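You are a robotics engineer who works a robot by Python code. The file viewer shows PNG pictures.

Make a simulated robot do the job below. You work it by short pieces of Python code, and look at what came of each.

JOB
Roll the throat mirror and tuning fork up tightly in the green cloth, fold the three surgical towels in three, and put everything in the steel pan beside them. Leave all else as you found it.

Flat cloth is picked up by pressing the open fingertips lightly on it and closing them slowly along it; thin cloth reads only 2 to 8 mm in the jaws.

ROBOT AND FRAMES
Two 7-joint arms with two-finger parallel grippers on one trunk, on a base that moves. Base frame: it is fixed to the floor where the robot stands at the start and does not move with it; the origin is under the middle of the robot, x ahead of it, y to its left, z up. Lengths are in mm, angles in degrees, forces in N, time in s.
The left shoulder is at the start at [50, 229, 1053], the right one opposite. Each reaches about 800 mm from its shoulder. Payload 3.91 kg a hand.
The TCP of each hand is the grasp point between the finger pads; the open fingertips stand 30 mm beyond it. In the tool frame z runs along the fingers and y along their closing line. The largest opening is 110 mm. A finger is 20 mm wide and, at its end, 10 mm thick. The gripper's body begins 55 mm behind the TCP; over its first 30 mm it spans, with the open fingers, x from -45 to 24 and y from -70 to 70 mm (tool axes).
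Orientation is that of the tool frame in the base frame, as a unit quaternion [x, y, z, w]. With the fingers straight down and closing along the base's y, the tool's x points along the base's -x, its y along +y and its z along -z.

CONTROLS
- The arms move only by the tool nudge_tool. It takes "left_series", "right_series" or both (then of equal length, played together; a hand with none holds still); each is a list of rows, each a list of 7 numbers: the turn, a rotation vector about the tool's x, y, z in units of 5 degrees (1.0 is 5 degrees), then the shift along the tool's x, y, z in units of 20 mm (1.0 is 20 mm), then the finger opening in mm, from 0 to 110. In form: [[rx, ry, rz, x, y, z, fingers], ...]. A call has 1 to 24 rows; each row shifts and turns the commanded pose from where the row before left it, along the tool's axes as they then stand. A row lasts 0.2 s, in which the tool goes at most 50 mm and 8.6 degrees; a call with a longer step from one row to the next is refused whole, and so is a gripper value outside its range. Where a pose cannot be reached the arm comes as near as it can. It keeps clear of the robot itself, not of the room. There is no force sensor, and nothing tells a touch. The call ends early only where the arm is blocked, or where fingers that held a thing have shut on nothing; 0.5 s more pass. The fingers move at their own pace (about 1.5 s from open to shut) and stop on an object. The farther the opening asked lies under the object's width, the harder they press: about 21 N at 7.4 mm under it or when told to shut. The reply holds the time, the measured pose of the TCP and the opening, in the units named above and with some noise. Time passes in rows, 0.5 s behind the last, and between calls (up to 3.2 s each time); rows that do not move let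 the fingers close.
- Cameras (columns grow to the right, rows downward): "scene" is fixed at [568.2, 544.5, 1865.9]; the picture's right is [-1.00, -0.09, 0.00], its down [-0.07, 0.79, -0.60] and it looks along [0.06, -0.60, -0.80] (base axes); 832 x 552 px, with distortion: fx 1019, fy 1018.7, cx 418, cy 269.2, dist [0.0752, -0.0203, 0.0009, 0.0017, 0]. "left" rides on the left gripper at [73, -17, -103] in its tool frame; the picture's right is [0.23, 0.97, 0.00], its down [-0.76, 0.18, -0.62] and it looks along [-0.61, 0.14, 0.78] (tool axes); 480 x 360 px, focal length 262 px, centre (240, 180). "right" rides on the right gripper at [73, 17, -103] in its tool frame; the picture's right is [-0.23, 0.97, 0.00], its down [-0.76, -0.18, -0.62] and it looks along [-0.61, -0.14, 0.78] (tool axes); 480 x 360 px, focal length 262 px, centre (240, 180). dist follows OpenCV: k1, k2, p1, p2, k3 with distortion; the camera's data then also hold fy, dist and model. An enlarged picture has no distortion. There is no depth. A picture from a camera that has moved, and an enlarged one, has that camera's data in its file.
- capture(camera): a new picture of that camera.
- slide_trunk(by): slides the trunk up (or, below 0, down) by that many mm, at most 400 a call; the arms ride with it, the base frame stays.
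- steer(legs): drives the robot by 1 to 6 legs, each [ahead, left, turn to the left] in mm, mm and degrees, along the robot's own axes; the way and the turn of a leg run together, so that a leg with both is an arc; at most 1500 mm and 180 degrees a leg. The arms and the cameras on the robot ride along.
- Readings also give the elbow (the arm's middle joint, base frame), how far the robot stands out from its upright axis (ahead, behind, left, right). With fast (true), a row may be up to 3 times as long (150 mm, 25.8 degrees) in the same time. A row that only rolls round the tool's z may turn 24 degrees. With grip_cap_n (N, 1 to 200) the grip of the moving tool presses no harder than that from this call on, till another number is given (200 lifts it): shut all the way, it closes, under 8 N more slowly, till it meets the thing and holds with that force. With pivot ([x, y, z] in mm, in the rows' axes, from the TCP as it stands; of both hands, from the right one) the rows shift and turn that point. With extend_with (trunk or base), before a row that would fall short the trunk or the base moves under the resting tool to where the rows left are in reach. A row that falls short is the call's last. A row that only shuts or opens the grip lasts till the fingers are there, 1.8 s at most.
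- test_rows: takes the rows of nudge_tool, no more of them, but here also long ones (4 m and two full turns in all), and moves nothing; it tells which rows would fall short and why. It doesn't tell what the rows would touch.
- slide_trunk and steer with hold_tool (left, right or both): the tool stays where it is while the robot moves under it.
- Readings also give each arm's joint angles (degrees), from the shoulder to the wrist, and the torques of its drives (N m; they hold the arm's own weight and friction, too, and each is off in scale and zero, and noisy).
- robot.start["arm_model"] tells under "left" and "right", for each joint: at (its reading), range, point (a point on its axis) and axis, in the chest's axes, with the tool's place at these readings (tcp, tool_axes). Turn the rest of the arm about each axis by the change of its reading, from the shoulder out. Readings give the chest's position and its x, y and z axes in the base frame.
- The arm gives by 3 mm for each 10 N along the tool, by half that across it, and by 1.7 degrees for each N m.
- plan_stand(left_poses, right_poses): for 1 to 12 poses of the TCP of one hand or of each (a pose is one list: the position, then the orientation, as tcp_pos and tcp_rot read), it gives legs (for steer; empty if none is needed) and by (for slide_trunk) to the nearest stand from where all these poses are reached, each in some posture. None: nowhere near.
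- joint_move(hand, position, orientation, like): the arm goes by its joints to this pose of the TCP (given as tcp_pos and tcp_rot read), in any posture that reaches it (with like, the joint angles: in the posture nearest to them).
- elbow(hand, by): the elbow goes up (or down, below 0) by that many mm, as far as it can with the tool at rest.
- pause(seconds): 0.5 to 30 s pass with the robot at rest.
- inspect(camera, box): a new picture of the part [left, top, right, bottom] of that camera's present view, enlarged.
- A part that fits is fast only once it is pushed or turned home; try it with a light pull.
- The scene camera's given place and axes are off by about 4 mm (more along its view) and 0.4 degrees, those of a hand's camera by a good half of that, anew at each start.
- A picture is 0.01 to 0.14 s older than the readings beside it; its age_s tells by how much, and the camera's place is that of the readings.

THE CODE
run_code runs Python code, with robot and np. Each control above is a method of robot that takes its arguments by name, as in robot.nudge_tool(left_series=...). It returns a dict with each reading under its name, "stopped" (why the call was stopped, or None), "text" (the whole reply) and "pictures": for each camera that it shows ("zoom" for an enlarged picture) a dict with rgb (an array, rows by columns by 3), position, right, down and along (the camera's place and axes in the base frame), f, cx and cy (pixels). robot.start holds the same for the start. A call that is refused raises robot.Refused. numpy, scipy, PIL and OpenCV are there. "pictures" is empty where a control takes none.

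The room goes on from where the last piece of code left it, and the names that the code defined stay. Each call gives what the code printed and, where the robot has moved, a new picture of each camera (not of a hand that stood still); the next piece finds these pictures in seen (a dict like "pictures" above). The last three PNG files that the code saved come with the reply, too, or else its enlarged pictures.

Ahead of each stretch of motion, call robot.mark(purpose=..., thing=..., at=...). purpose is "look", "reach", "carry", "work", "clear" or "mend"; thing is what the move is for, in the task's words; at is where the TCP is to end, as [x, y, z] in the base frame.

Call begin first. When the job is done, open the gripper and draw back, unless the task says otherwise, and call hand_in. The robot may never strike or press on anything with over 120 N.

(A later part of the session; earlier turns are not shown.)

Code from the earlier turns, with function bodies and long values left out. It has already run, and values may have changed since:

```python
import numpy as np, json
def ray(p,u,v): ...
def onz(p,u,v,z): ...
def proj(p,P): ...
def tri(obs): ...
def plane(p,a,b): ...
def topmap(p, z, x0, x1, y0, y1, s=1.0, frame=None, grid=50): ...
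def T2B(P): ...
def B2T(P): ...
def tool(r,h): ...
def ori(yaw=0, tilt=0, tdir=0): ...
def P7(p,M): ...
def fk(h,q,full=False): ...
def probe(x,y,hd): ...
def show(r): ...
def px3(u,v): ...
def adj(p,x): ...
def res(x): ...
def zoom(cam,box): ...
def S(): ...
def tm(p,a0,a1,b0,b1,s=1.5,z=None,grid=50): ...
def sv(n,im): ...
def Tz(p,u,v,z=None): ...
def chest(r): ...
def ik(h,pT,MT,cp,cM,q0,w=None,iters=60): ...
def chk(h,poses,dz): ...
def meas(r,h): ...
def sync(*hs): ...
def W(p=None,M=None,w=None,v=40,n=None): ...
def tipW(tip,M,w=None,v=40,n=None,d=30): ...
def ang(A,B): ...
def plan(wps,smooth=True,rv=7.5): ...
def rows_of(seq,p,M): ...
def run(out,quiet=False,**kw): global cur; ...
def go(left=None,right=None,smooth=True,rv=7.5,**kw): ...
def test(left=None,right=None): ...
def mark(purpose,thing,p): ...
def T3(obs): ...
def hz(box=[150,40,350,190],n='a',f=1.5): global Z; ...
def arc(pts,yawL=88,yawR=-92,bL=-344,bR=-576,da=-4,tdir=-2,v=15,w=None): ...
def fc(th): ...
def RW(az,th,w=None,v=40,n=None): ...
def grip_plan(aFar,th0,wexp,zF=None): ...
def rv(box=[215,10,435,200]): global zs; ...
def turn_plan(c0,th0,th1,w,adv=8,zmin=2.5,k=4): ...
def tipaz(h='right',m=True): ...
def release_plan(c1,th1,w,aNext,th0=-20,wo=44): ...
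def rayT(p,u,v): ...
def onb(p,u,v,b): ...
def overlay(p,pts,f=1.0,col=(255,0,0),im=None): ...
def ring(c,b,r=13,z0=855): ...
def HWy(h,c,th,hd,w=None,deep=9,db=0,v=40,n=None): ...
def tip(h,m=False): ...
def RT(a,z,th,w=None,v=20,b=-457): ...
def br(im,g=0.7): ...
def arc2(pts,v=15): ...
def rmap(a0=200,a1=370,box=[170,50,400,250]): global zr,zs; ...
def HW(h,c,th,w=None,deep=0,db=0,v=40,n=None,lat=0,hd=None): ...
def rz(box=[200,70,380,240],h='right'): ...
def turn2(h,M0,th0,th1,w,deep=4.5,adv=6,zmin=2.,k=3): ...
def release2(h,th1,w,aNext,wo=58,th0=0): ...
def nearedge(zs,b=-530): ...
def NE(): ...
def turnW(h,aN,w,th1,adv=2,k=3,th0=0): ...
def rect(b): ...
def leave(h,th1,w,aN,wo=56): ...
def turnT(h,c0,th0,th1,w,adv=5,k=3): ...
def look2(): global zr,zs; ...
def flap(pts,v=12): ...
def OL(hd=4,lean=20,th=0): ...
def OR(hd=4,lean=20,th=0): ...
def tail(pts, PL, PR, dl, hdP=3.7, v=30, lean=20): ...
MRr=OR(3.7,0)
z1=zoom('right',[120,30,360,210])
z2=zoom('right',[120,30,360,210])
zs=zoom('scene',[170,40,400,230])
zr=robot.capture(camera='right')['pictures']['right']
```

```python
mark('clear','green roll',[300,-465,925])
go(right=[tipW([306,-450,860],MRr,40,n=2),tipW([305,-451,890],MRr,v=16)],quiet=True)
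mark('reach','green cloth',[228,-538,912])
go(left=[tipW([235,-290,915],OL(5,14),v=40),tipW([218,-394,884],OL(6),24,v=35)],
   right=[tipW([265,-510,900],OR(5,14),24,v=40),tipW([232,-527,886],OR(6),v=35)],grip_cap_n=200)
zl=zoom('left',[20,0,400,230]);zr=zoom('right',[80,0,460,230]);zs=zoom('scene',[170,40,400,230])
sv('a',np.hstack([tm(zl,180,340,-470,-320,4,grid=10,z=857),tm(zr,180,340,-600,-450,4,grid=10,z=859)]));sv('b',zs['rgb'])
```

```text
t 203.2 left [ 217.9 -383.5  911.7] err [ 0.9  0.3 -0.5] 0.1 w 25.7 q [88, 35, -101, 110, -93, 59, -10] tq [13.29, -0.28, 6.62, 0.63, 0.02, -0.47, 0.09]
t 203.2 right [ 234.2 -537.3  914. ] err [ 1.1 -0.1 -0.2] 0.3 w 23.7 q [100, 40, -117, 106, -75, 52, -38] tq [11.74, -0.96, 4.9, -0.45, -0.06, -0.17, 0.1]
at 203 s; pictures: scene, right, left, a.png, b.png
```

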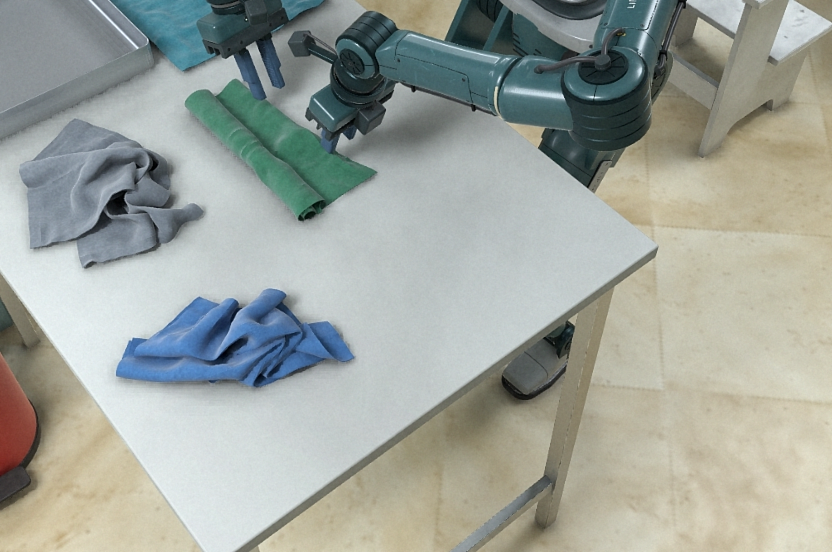

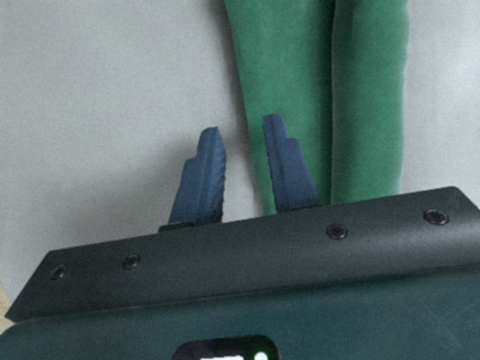

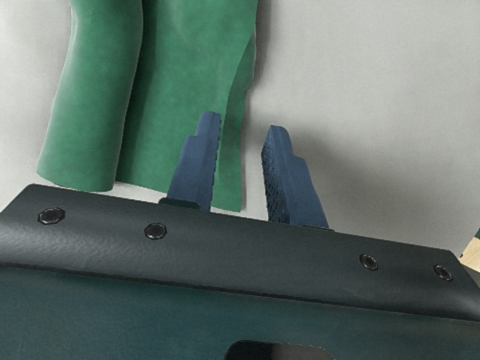

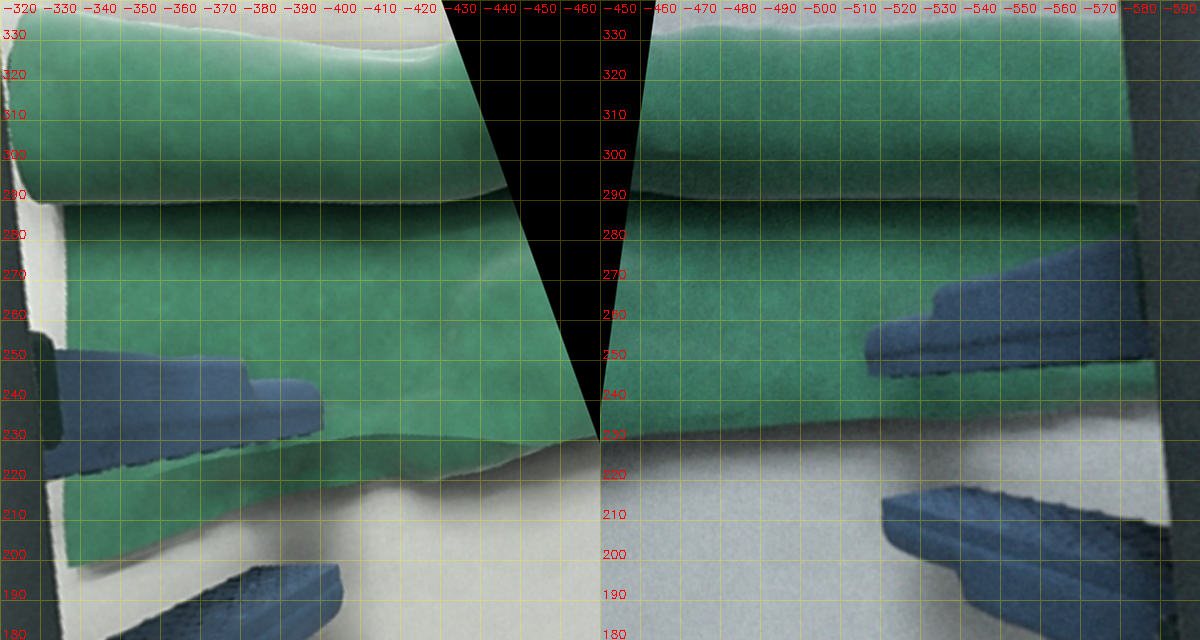

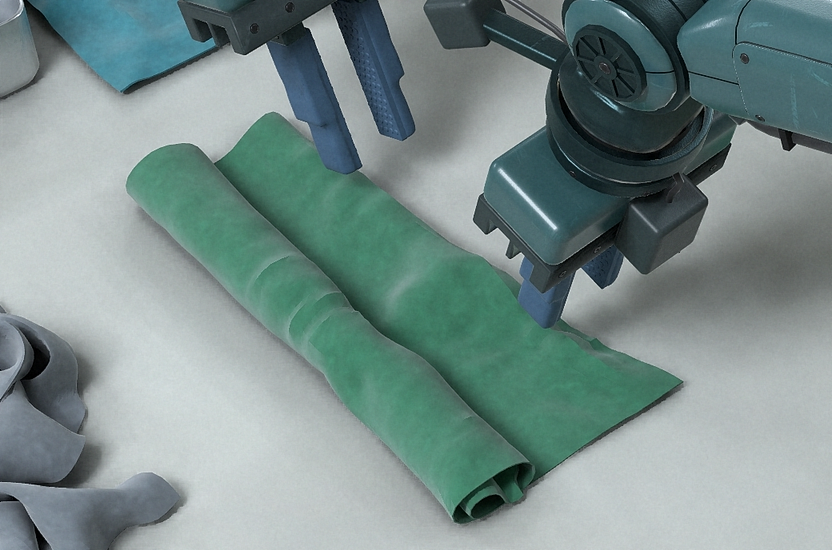

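```python
go(left=[tipW([216.5,-398,866],OL(8),v=16),tipW([216.5,-399,853.5],OL(8),v=7)],right=[tipW([230,-526,870],OR(4),v=16),tipW([230,-526,856.5],OR(4),v=7)])
hz()
```

```text
t 204.5 left [ 215.8 -388.3  883.5] err [0.7 0.5 1.8] 0.2 w 25.7 q [84, 34, -103, 109, -98, 56, -6] tq [10.84, -0.94, 4.05, 0.49, -0.02, -0.15, 0.19]
t 204.5 right [ 231.8 -536.6  886.3] err [ 1.1 -0.3  1.6] 0.6 w 23.7 q [97, 39, -118, 106, -79, 48, -35] tq [10.52, -0.09, 3.51, 0.12, -0.24, 0.01, 0.13]
at 205 s; pictures: scene, right, left, a.png
```

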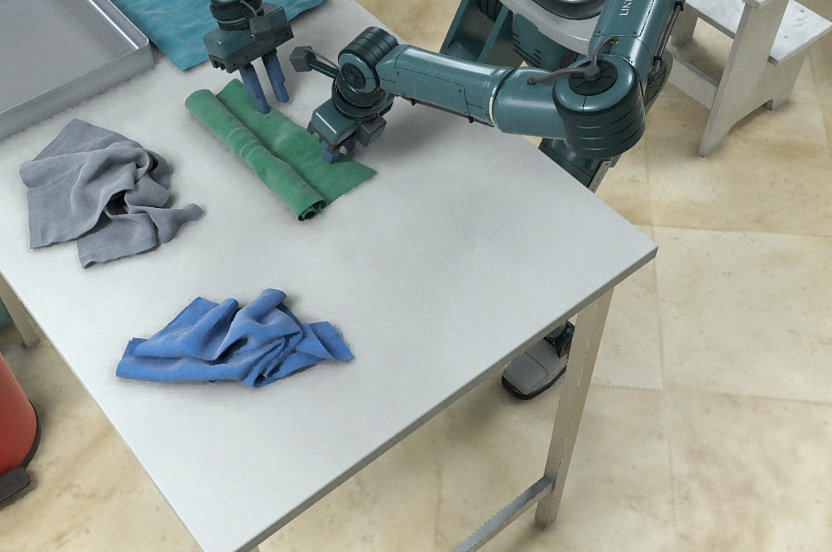

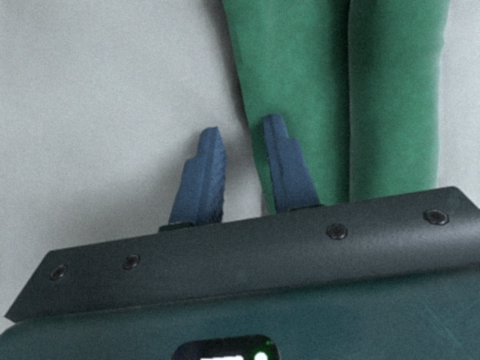

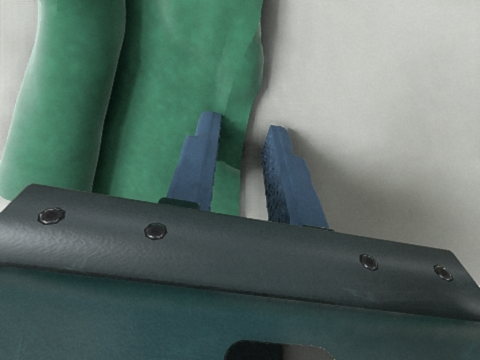

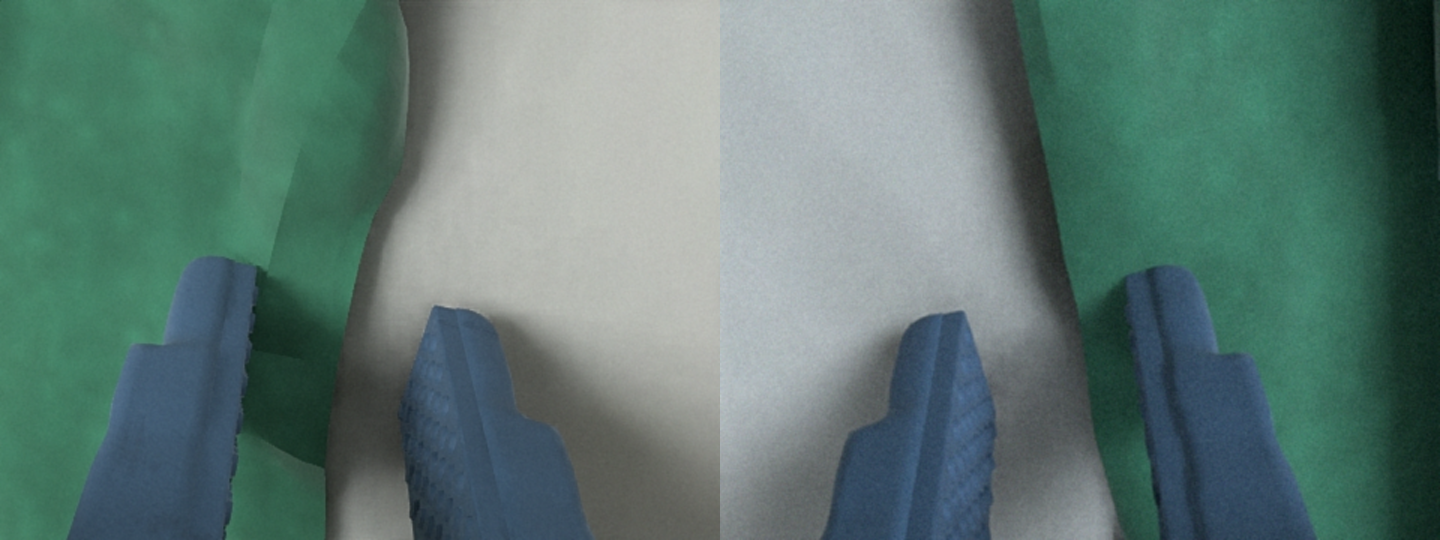

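```python
go(left=[tipW([217.5,-399,854.5],OL(8),n=1),tipW([219,-398.8,854],OL(8),n=1),tipW([222.5,-398.3,853.8],OL(8),18,n=2),tipW([225.5,-398,853.8],OL(8),12,n=2),tipW([229.5,-397.5,854.2],OL(8),0,n=2),W(n=1)],
   right=[tipW([232,-526,860],OR(4),n=1),tipW([236.5,-525.7,857],OR(4),n=1),tipW([239,-525.5,856.3],OR(4),18,n=2),tipW([242,-525.3,856.3],OR(4),12,n=2),tipW([246,-525,856.7],OR(4),0,n=2),W(n=1)])
hz()
```

```text
t 206.5 left [ 228.5 -388.1  883.5] err [ 0.5 -0.7  1.1] 0.4 w 2.0 q [84, 34, -102, 106, -97, 56, -9] tq [11.37, 0.17, 4.88, -0.2, -0.21, -0.04, 0.1]
t 206.5 right [ 247.3 -535.   886.7] err [0.6 0.2 1.8] 0.3 w 1.7 q [96, 37, -117, 102, -76, 50, -39] tq [11.01, -0.51, 3.89, -0.95, -0.28, 0.1, 0.03]
at 207 s; pictures: scene, right, left, a.png
```

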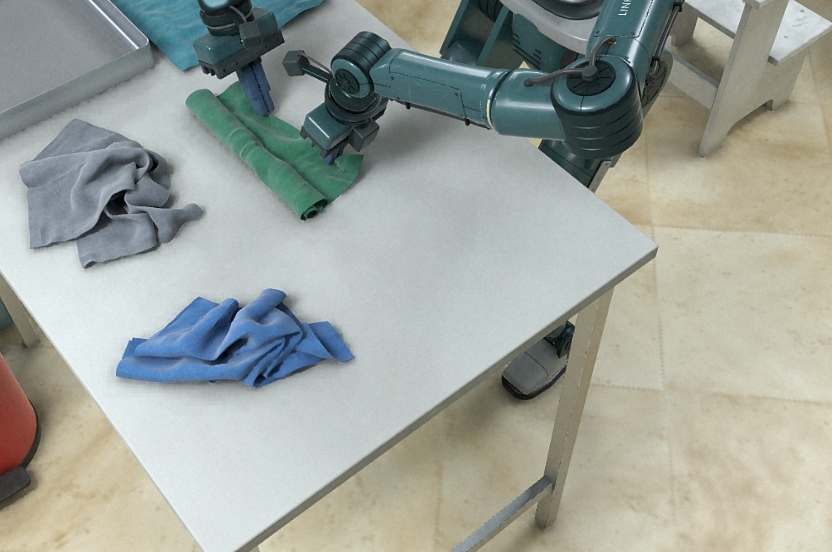

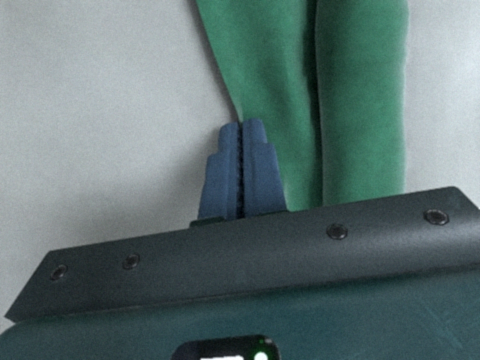

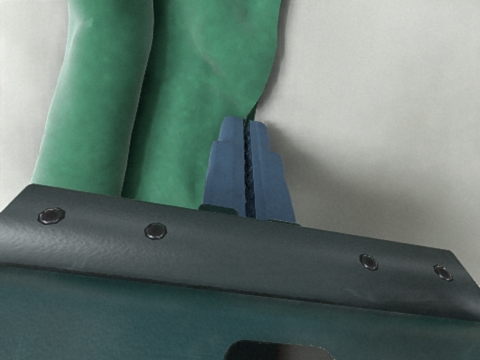

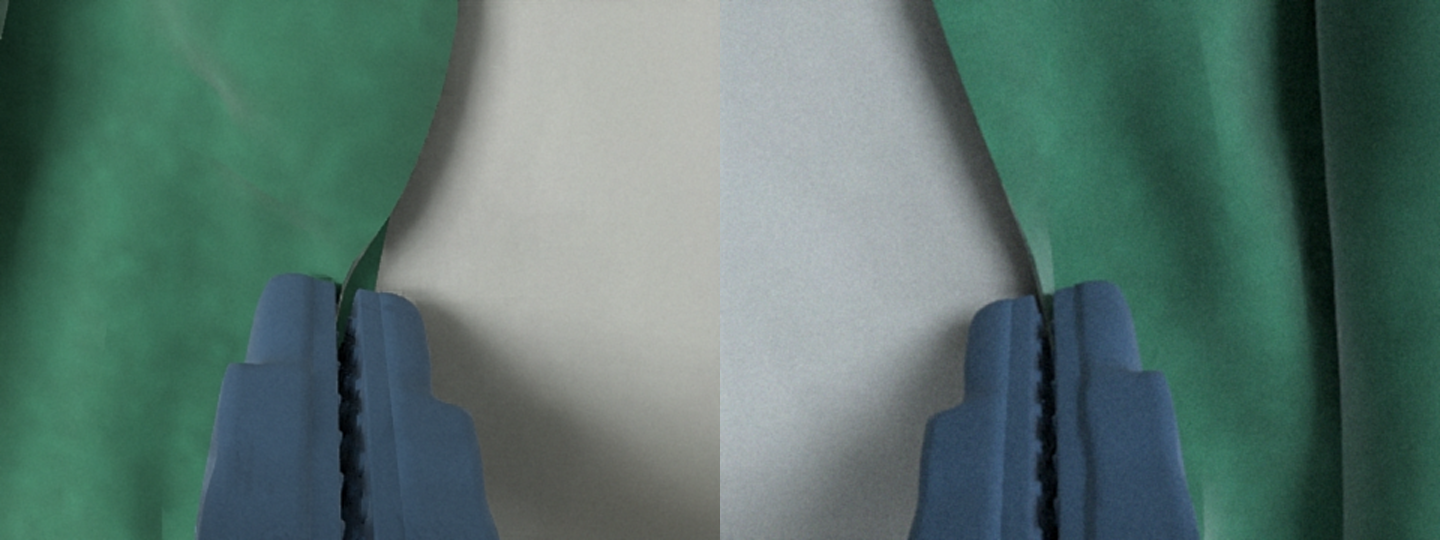

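```python
PL,PR=(291,-394),(294,-522)
mark('work','green roll',[298,-383,955])
L,Rr=tail([(-57,20,-1,7,0),(-40,46,-1,5,0),(-14,64,-1,3,0),(6,74,-1,2,0)],PL,PR,11,hdP=1.5,v=12)
go(left=L,right=Rr)
hz([40,0,440,300],f=1.5)
ze=zoom('scene',[270,175,360,235]);sv('b',ze['rgb'])
```

```text
t 209.1 left [ 297.3 -384.3  954.5] err [ 0.7  0.3 -0.7] 0.3 w 2.0 q [89, 30, -95, 91, -81, 67, -29] tq [15.36, 0.3, 6.62, -0.05, -0.09, -0.28, 0.16]
t 209.1 right [ 300.6 -532.9  946.4] err [ 1.1  0.2 -0.3] 0.4 w 1.7 q [100, 34, -112, 91, -67, 58, -45] tq [13.37, 0.55, 4.98, -0.88, -0.28, -0.06, 0.11]
at 209 s; pictures: scene, right, left, a.png, b.png
```

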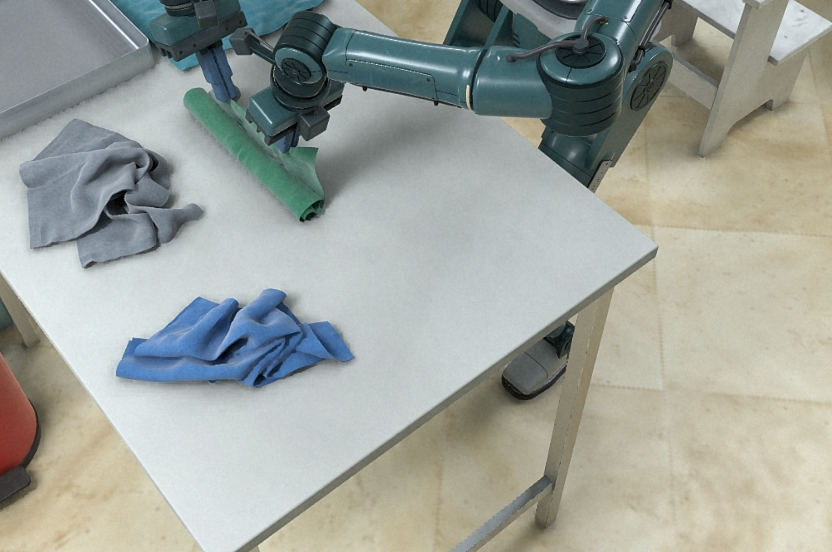

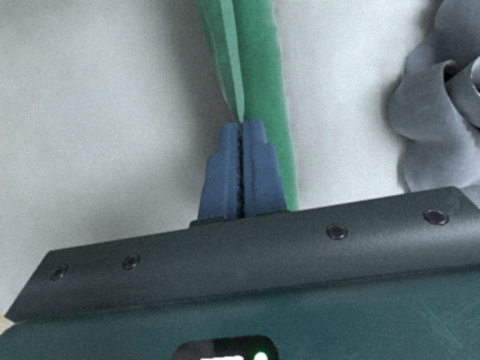

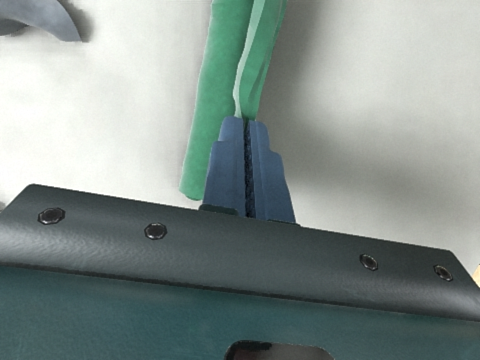

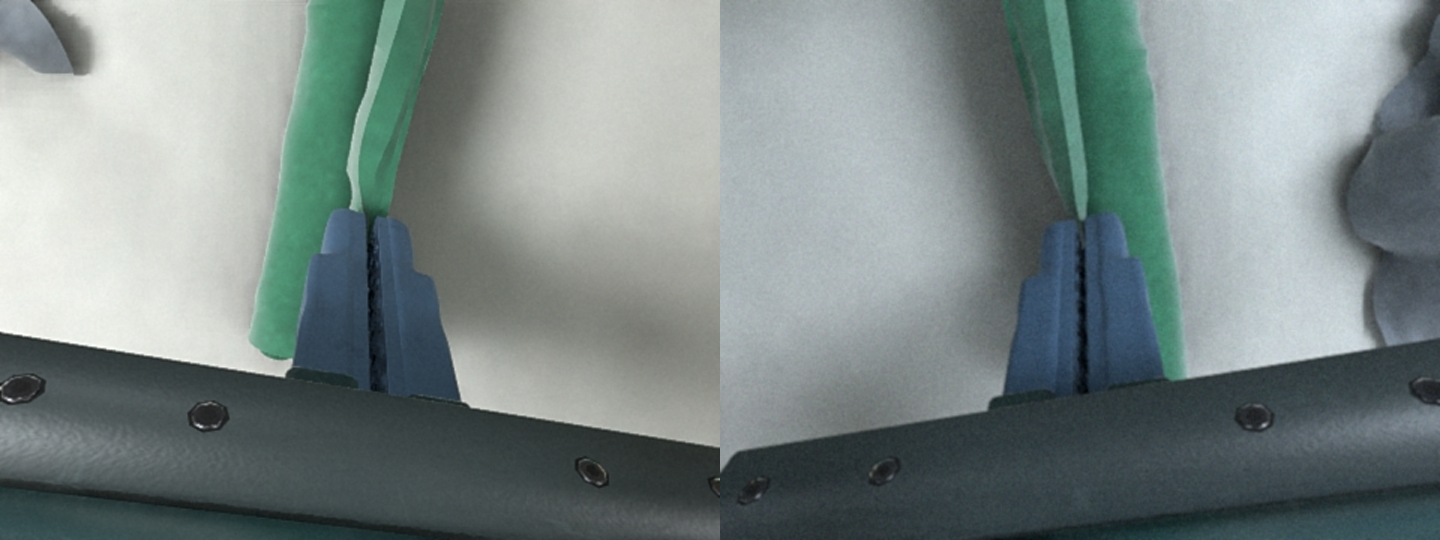

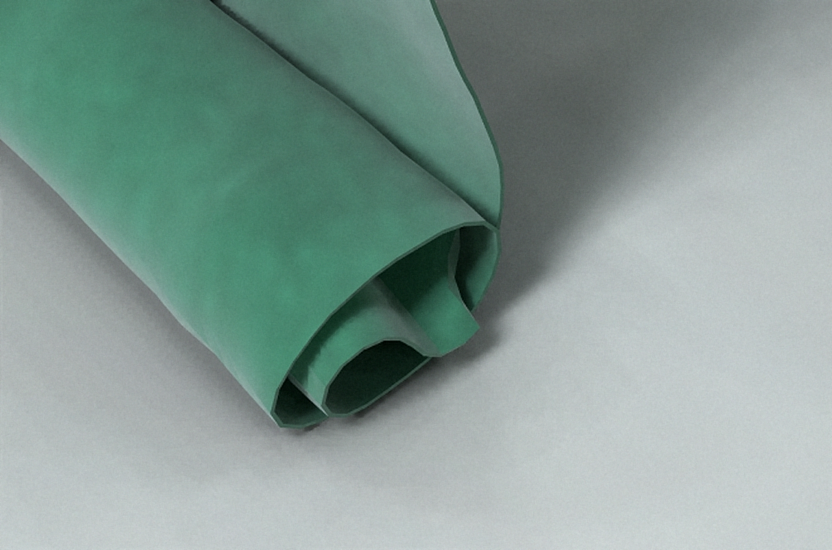

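```python
mark('work','green roll',[322,-383,975])
L,Rr=tail([(16,86,-1,1.5,0),(31,94,-1,1,0)],PL,PR,10,hdP=1.5,v=7)
go(left=L,right=Rr)
hz([40,0,440,300],f=1.5)
ze=zoom('scene',[250,165,360,238]);sv('b',ze['rgb'])
```

```text
t 211.0 left [ 322.6 -383.4  974.6] err [ 0.7  0.5 -0.6] 0.4 w 2.0 q [90, 27, -93, 84, -78, 70, -35] tq [15.8, 0.31, 6.56, -0.33, -0.06, -0.2, 0.15]
t 211.0 right [ 322.9 -531.9  967.9] err [ 0.8  0.6 -0.3] 0.4 w 1.7 q [101, 32, -110, 85, -65, 62, -46] tq [13.75, 0.79, 4.98, -1.72, -0.19, 0.11, 0.01]
at 212 s; pictures: scene, right, left, a.png, b.png
```

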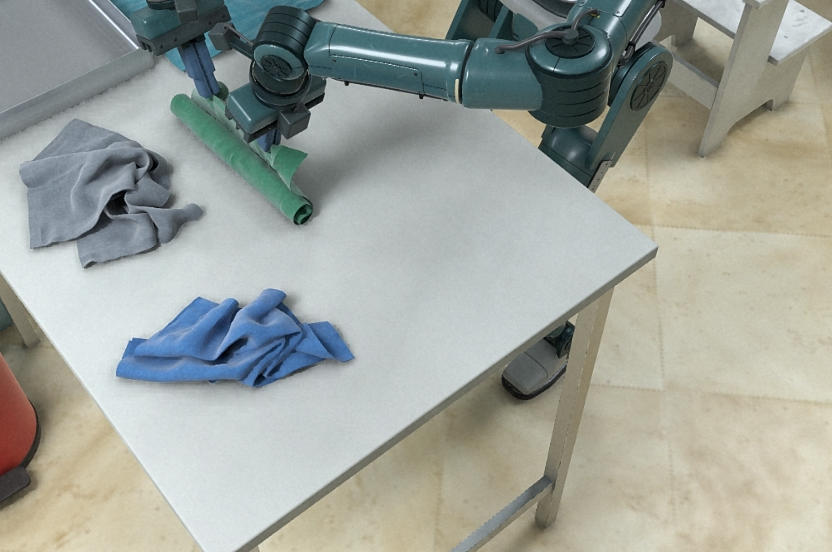

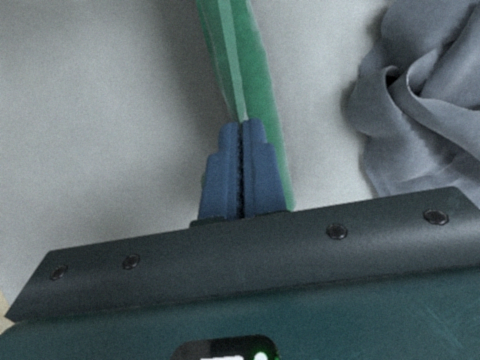

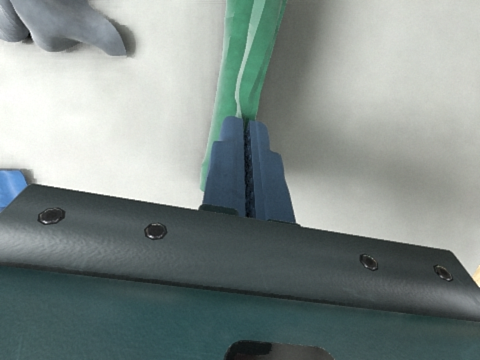

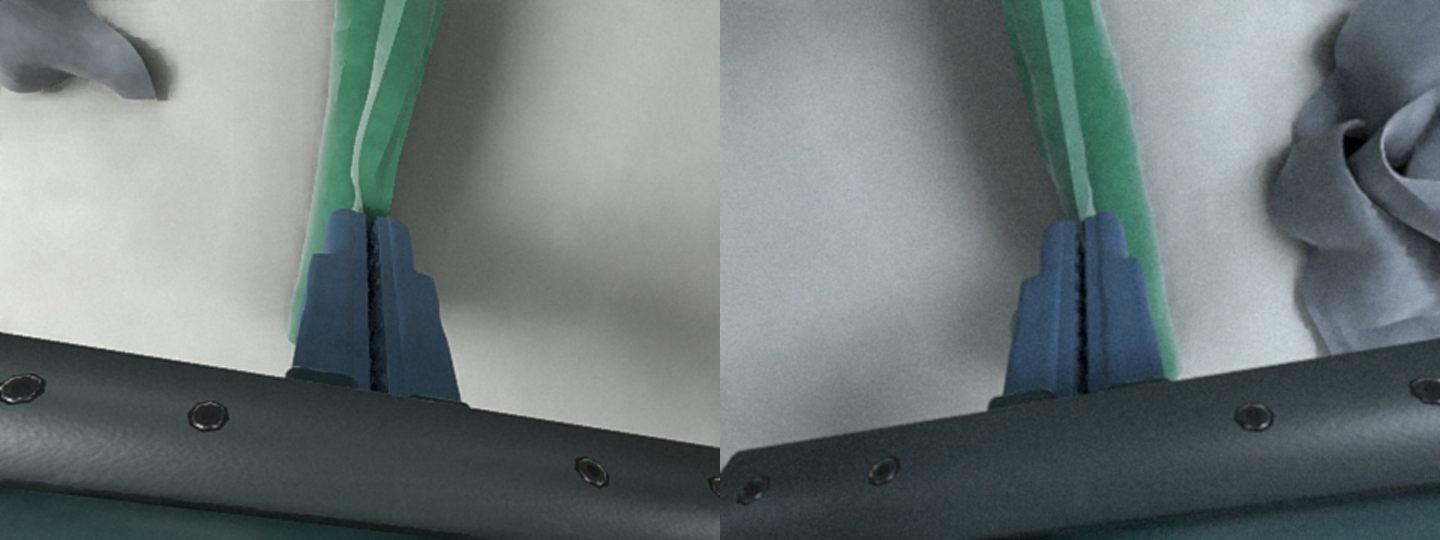

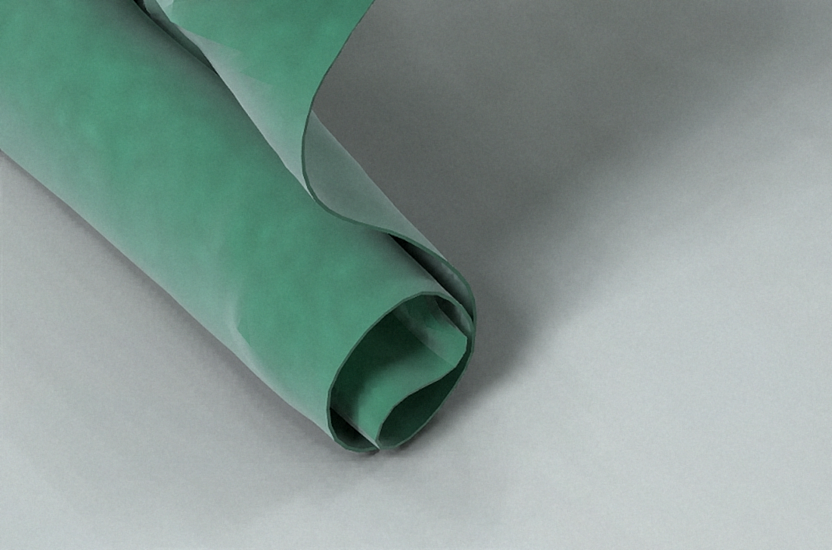

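```python
mark('work','green roll',[400,-383,935])
L,Rr=tail([(56,92,-1,.5,0),(86,78,-1,0,0),(108,56,-1,0,0)],PL,PR,9,hdP=1.5,v=12)
go(left=L,right=Rr)
zl=robot.capture(camera='left')['pictures']['left'];zr=robot.capture(camera='right')['pictures']['right']
sv('a',np.hstack([tm(zl,280,440,-470,-300,3.2,grid=10,z=868),tm(zr,280,440,-610,-440,3.2,grid=10,z=870)]))
ze=zoom('scene',[235,175,345,248]);sv('b',ze['rgb'])
```

```text
t 213.8 left [ 399.8 -382.3  936.6] err [ 0.8 -0.3 -0.6] 0.2 w 2.0 q [85, 15, -92, 55, -76, 73, -53] tq [17.21, -0.2, 4.84, -0.25, -0.18, -0.2, 0.17]
t 213.8 right [ 394.5 -530.4  935.2] err [ 0.5  0.2 -0.3] 0.3 w 1.7 q [93, 22, -107, 60, -62, 66, -58] tq [16.2, 1.32, 3.76, -1.39, -0.32, 0.0, 0.14]
at 214 s; pictures: scene, right, left, a.png, b.png
```

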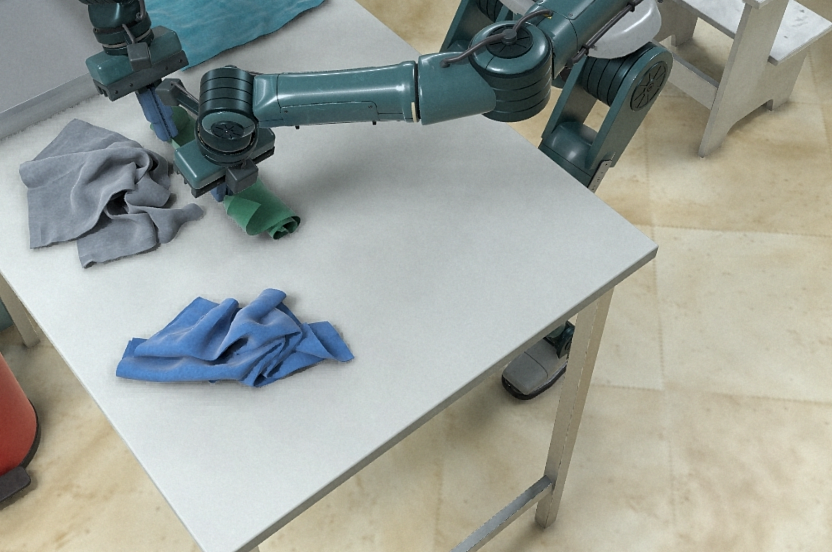

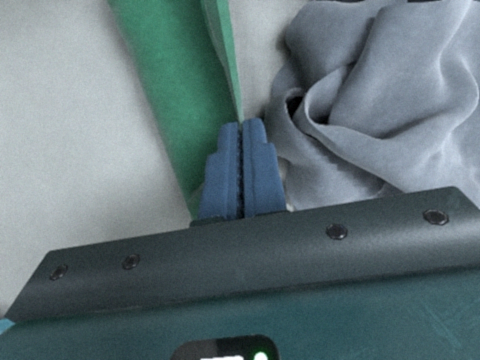

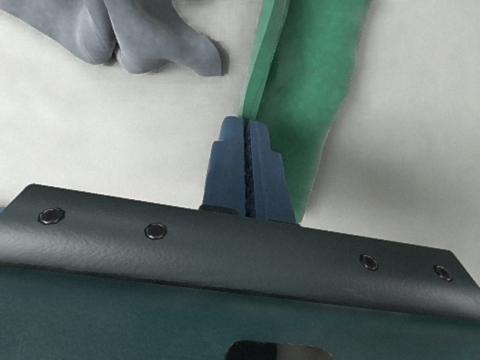

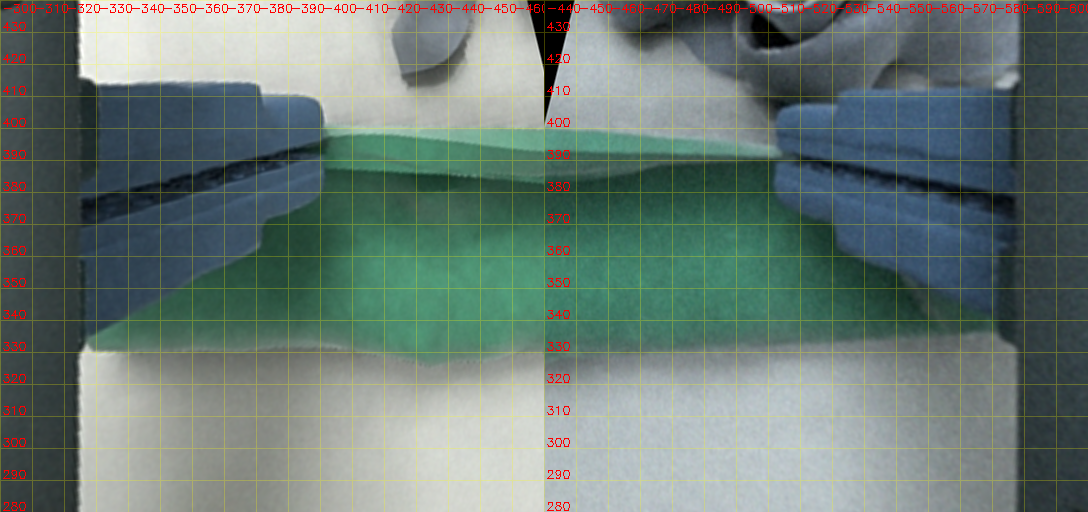

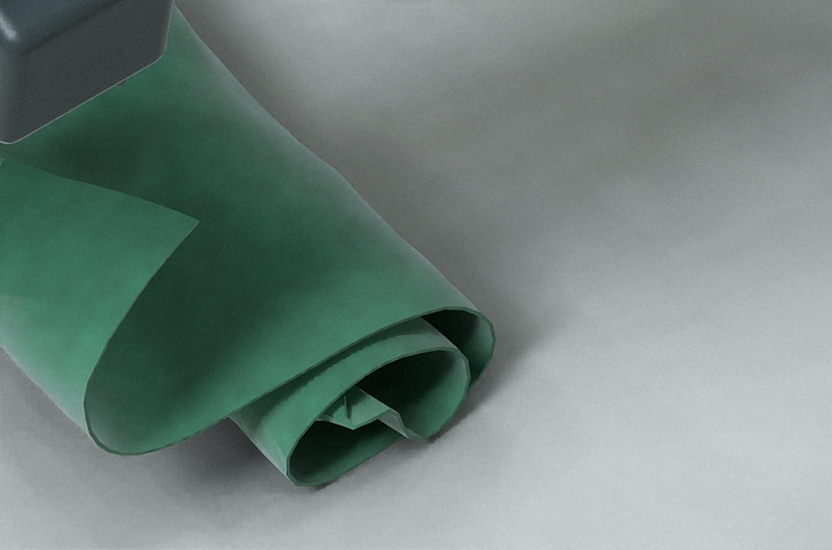

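```python
mark('clear','green cloth',[395,-370,950])
L,Rr=tail([(109,38,-1,0,0)],PL,PR,7,hdP=1.5,v=10)
go(left=L+[W(w=14,n=2),tipW([398,-383,920],OL(0),v=16)],right=Rr+[W(w=14,n=2),tipW([392,-528,922],OR(0),v=16)],quiet=True)
mark('reach','green roll',[347,-452,930])
go(left=[tipW([340,-300,935],OL(2,12),26,v=45),tipW([240,-215,940],OL(4,8),v=40)],
   right=[tipW([372,-495,918],OR(1,10),50,v=45),tipW([347,-452,902],OR(1,0),v=35)])
zr=robot.capture(camera='right')['pictures']['right'];zs=zoom('scene',[130,70,350,260])
sv('a',np.hstack([tm(zs,290,440,-620,-300,2.6,grid=20,z=862),tm(zr,290,440,-560,-380,2.6,grid=10,z=868)]));sv('b',zs['rgb'])
ze=zoom('scene',[235,185,325,245]);sv('c',ze['rgb'])
```

```text
t 217.7 left [ 240.3 -209.9  969.1] err [ 0.6  1.  -0.6] 0.4 w 25.9 q [96, 56, -99, 110, -84, 78, -33] tq [11.85, -1.8, 6.58, -0.53, 0.15, -0.16, 0.15]
t 217.7 right [ 348.3 -452.5  931.5] err [ 1.3 -0.5 -0.5] 0.5 w 49.7 q [100, 5, -117, 64, -69, 71, -38] tq [15.02, 0.84, 4.08, -1.76, -0.21, -0.02, 0.02]
at 218 s; pictures: scene, right, left, a.png, b.png, c.png
```

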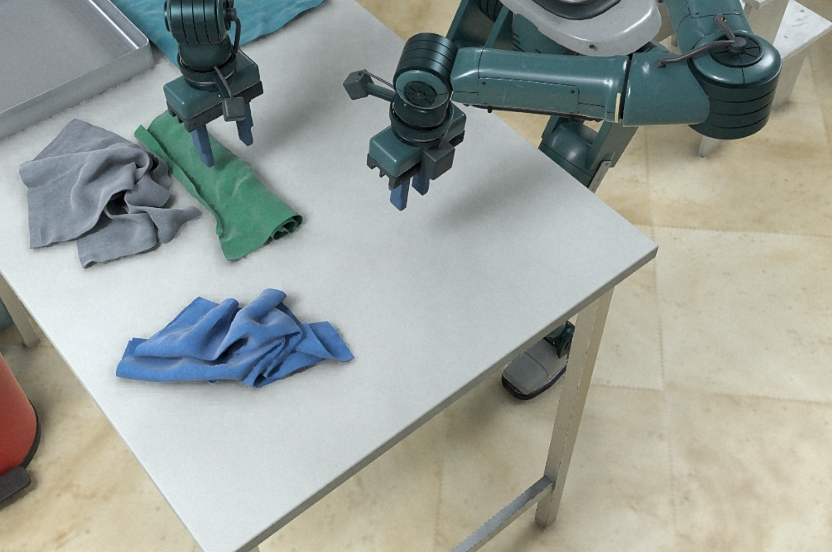

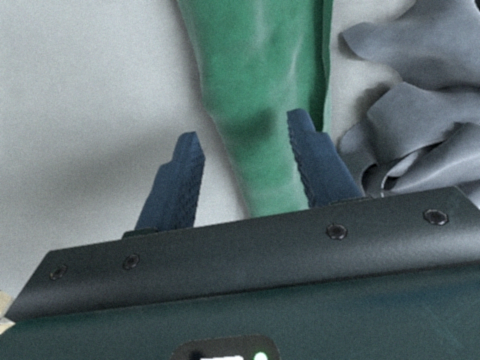

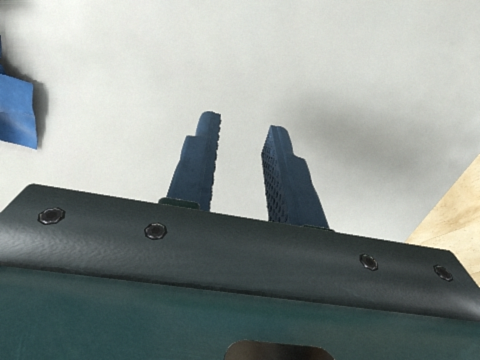

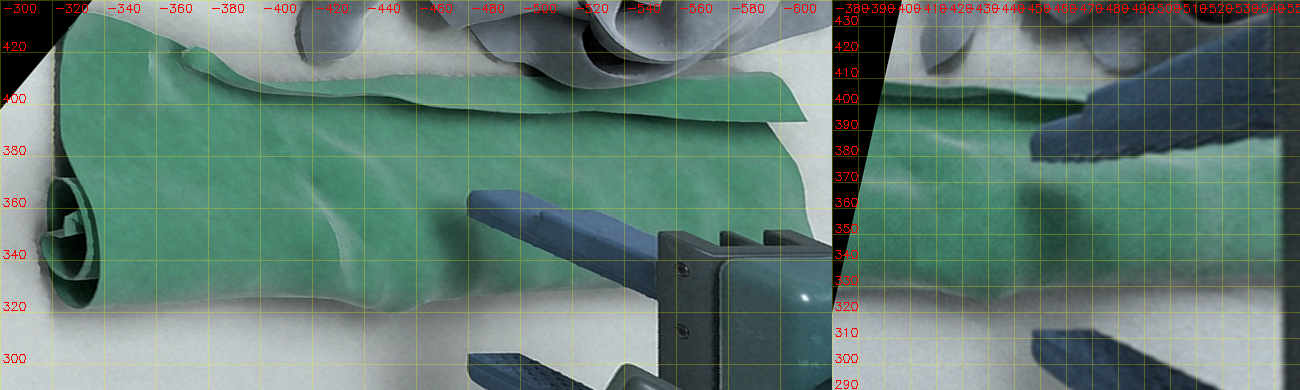

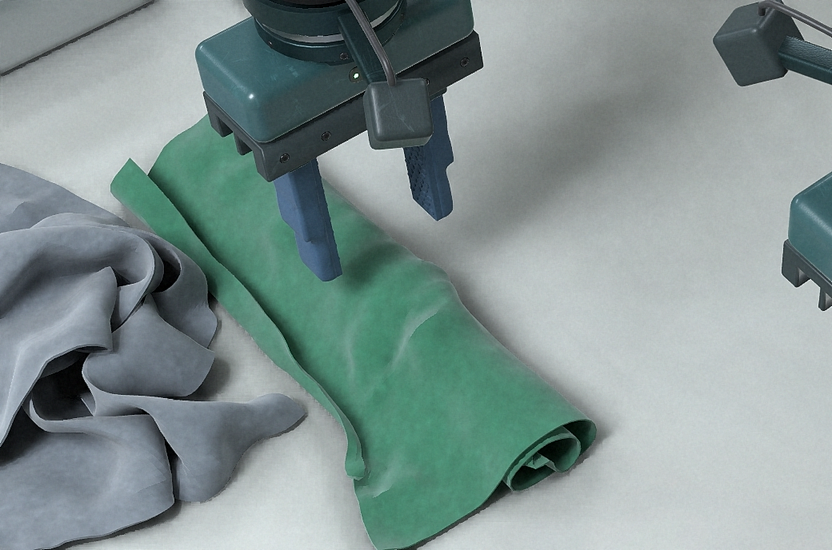

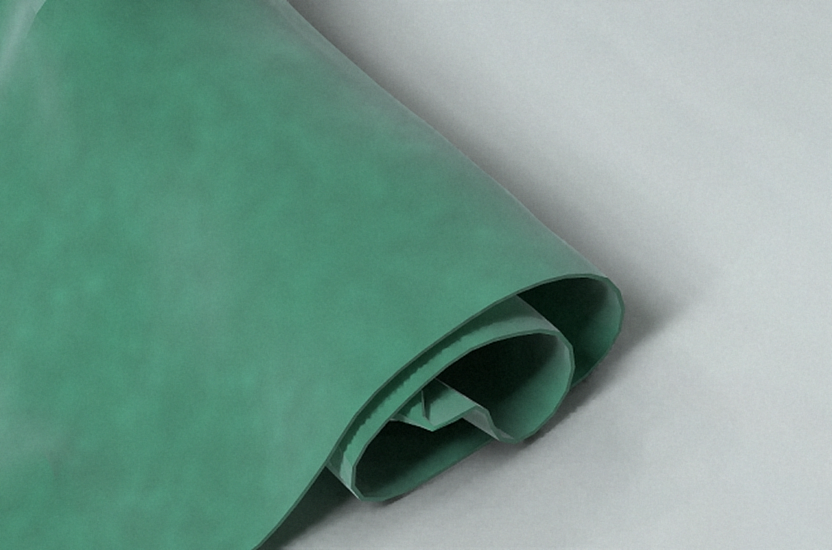

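```python
MRr=OR(1,0)
mark('reach','green roll',[348,-452,888])
go(right=[tipW([339,-452,881],MRr,v=12),tipW([342,-452,868],MRr,v=7),tipW([347,-452,858],MRr,v=6)])
z1=zoom('right',[100,10,380,220]);ze=zoom('scene',[150,100,330,260]);sv('c',ze['rgb'])
go(right=[tipW([347.5,-452,858.3],MRr,0,n=2),W(n=3)],grip_cap_n=7)
z2=zoom('right',[100,10,380,220]);sv('a',np.hstack([z1['rgb'],z2['rgb']]));rv([150,100,330,260])
```

```text
t 219.1 right [ 348.3 -452.5  888.1] err [ 1.3 -0.5  0.1] 0.5 w 49.7 q [95, 4, -118, 62, -72, 68, -38] tq [14.5, -0.51, 3.68, -1.86, -0.26, 0.0, 0.08]
t 222.3 right [ 348.7 -452.3  888.4] err [ 1.2 -0.3  0.1] 0.4 w 27.9 q [95, 4, -118, 62, -72, 68, -38] tq [15.36, 0.0, 3.94, -1.95, -0.18, 0.12, 0.05]
at 223 s; pictures: scene, right, c.png, a.png, b.png
```

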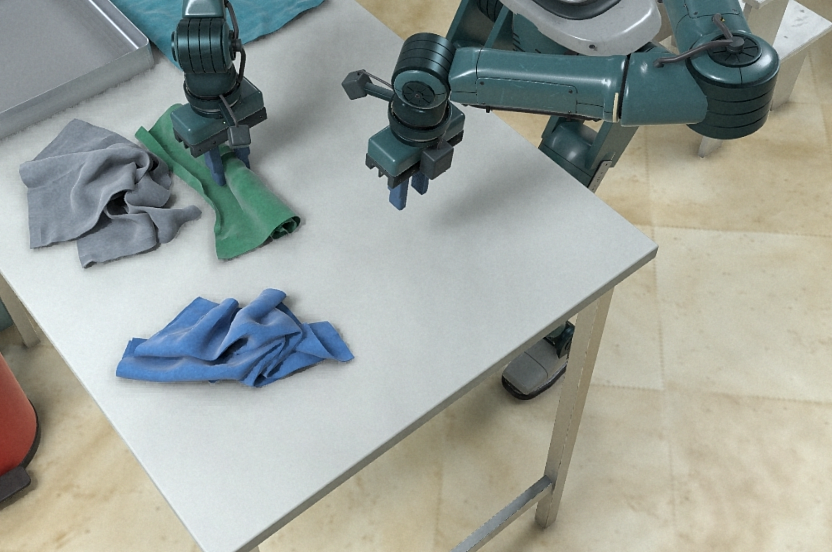

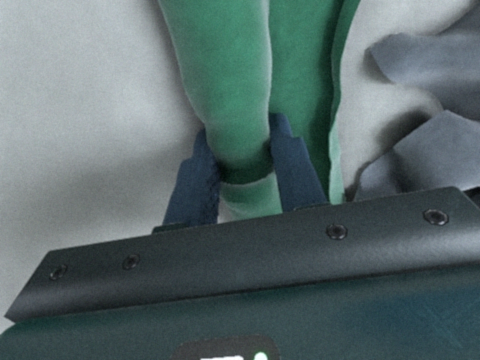

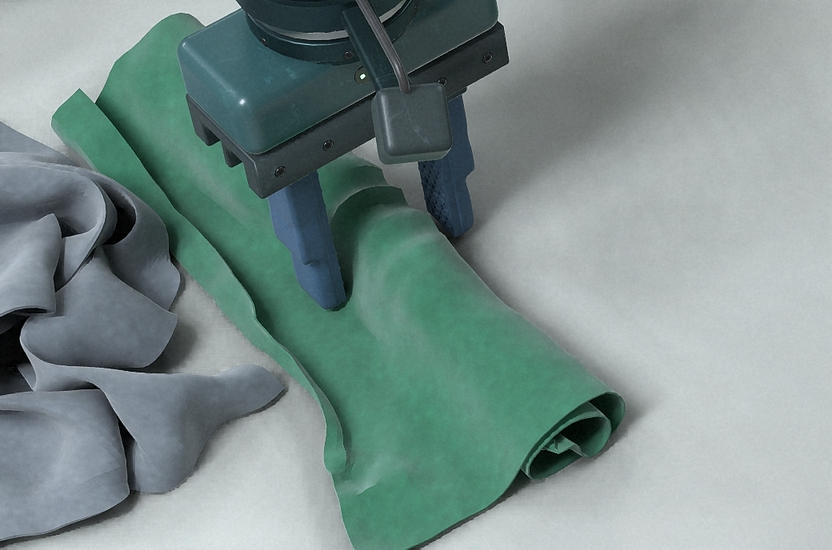

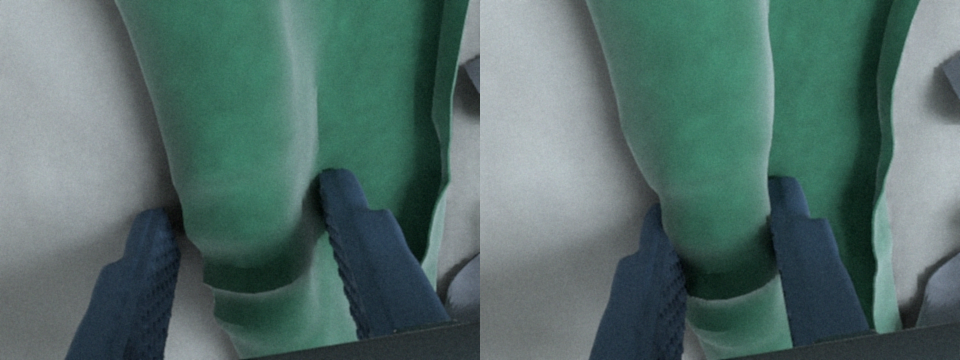

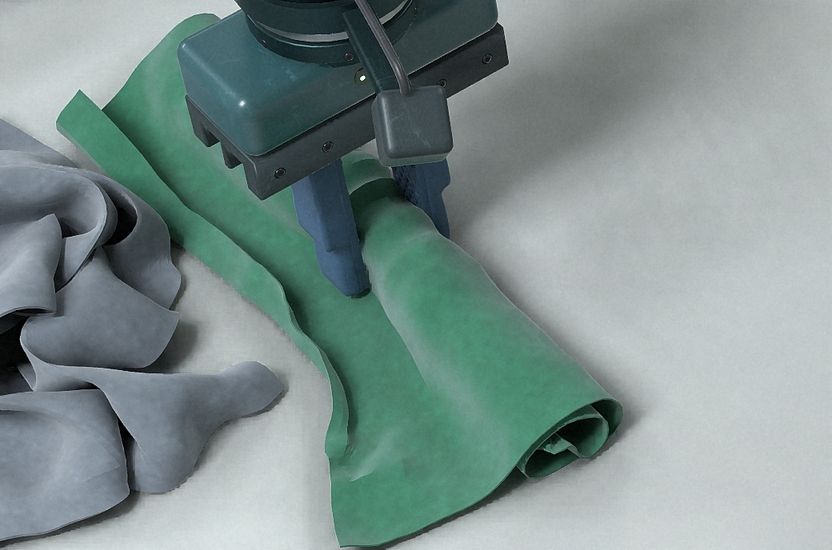

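```python
mark('work','green roll',[270,-454,965])
go(right=[W(w=0,n=1),tipW([345,-452,874],MRr,v=9),tipW([315,-453,915],MRr,v=22),tipW([270,-454,935],MRr,v=22)],grip_cap_n=11)
zs=zoom('scene',[170,30,390,210]);sv('b',zs['rgb'])
```

```text
t 224.8 right [ 271.4 -454.7  964.9] err [ 1.4 -0.7 -0.1] 0.5 w 27.6 q [108, 12, -117, 88, -70, 69, -23] tq [13.52, 0.71, 5.22, -2.43, -0.13, 0.16, 0.02]
at 225 s; pictures: scene, right, b.png
```

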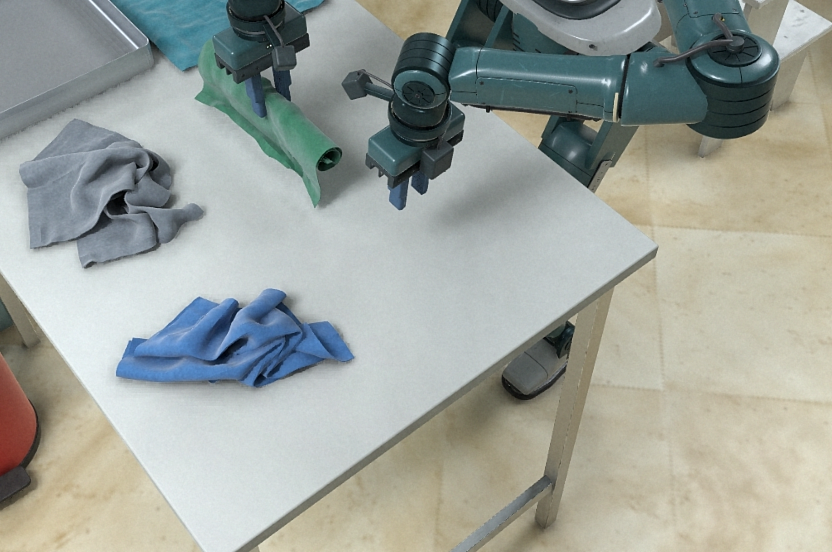

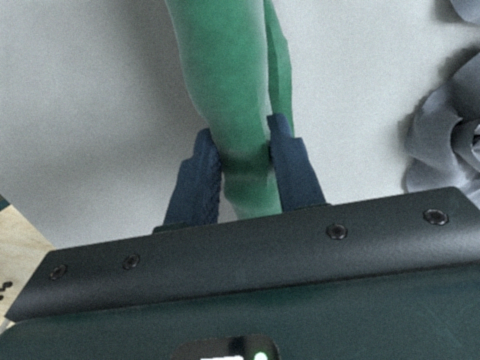

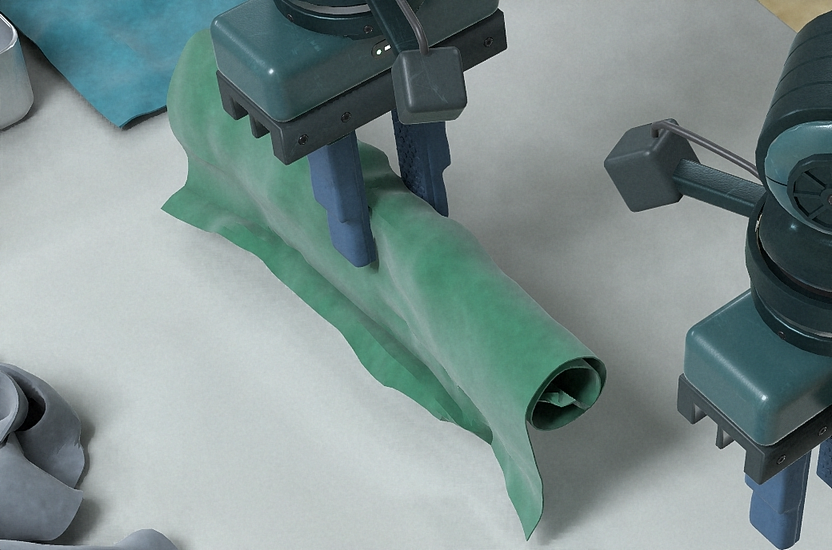

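```python
mark('work','green roll',[358,-452,890])
go(right=[tipW([275,-454,915],OR(1,0,-8),v=14),tipW([298,-453.5,896],OR(1,0,-13),v=14),tipW([326,-453,878],OR(1,0,-9),v=13),tipW([345,-452.5,865],OR(1,0,-3),v=10),tipW([358,-452,860],MRr,v=7)])
zs=zoom('scene',[130,80,340,260]);sv('b',zs['rgb'])
zr=robot.capture(camera='right')['pictures']['right']
sv('a',np.hstack([tm(zs,290,420,-620,-300,2.6,grid=20,z=862),tm(zr,290,420,-560,-380,2.6,grid=10,z=866)]))
```

```text
t 227.9 right [ 359.7 -452.9  890.4] err [ 1.7 -0.9  0.4] 0.5 w 27.7 q [94, 3, -118, 58, -71, 69, -40] tq [15.23, -0.49, 4.03, -2.51, -0.26, 0.07, 0.09]
at 228 s; pictures: scene, right, b.png, a.png
```

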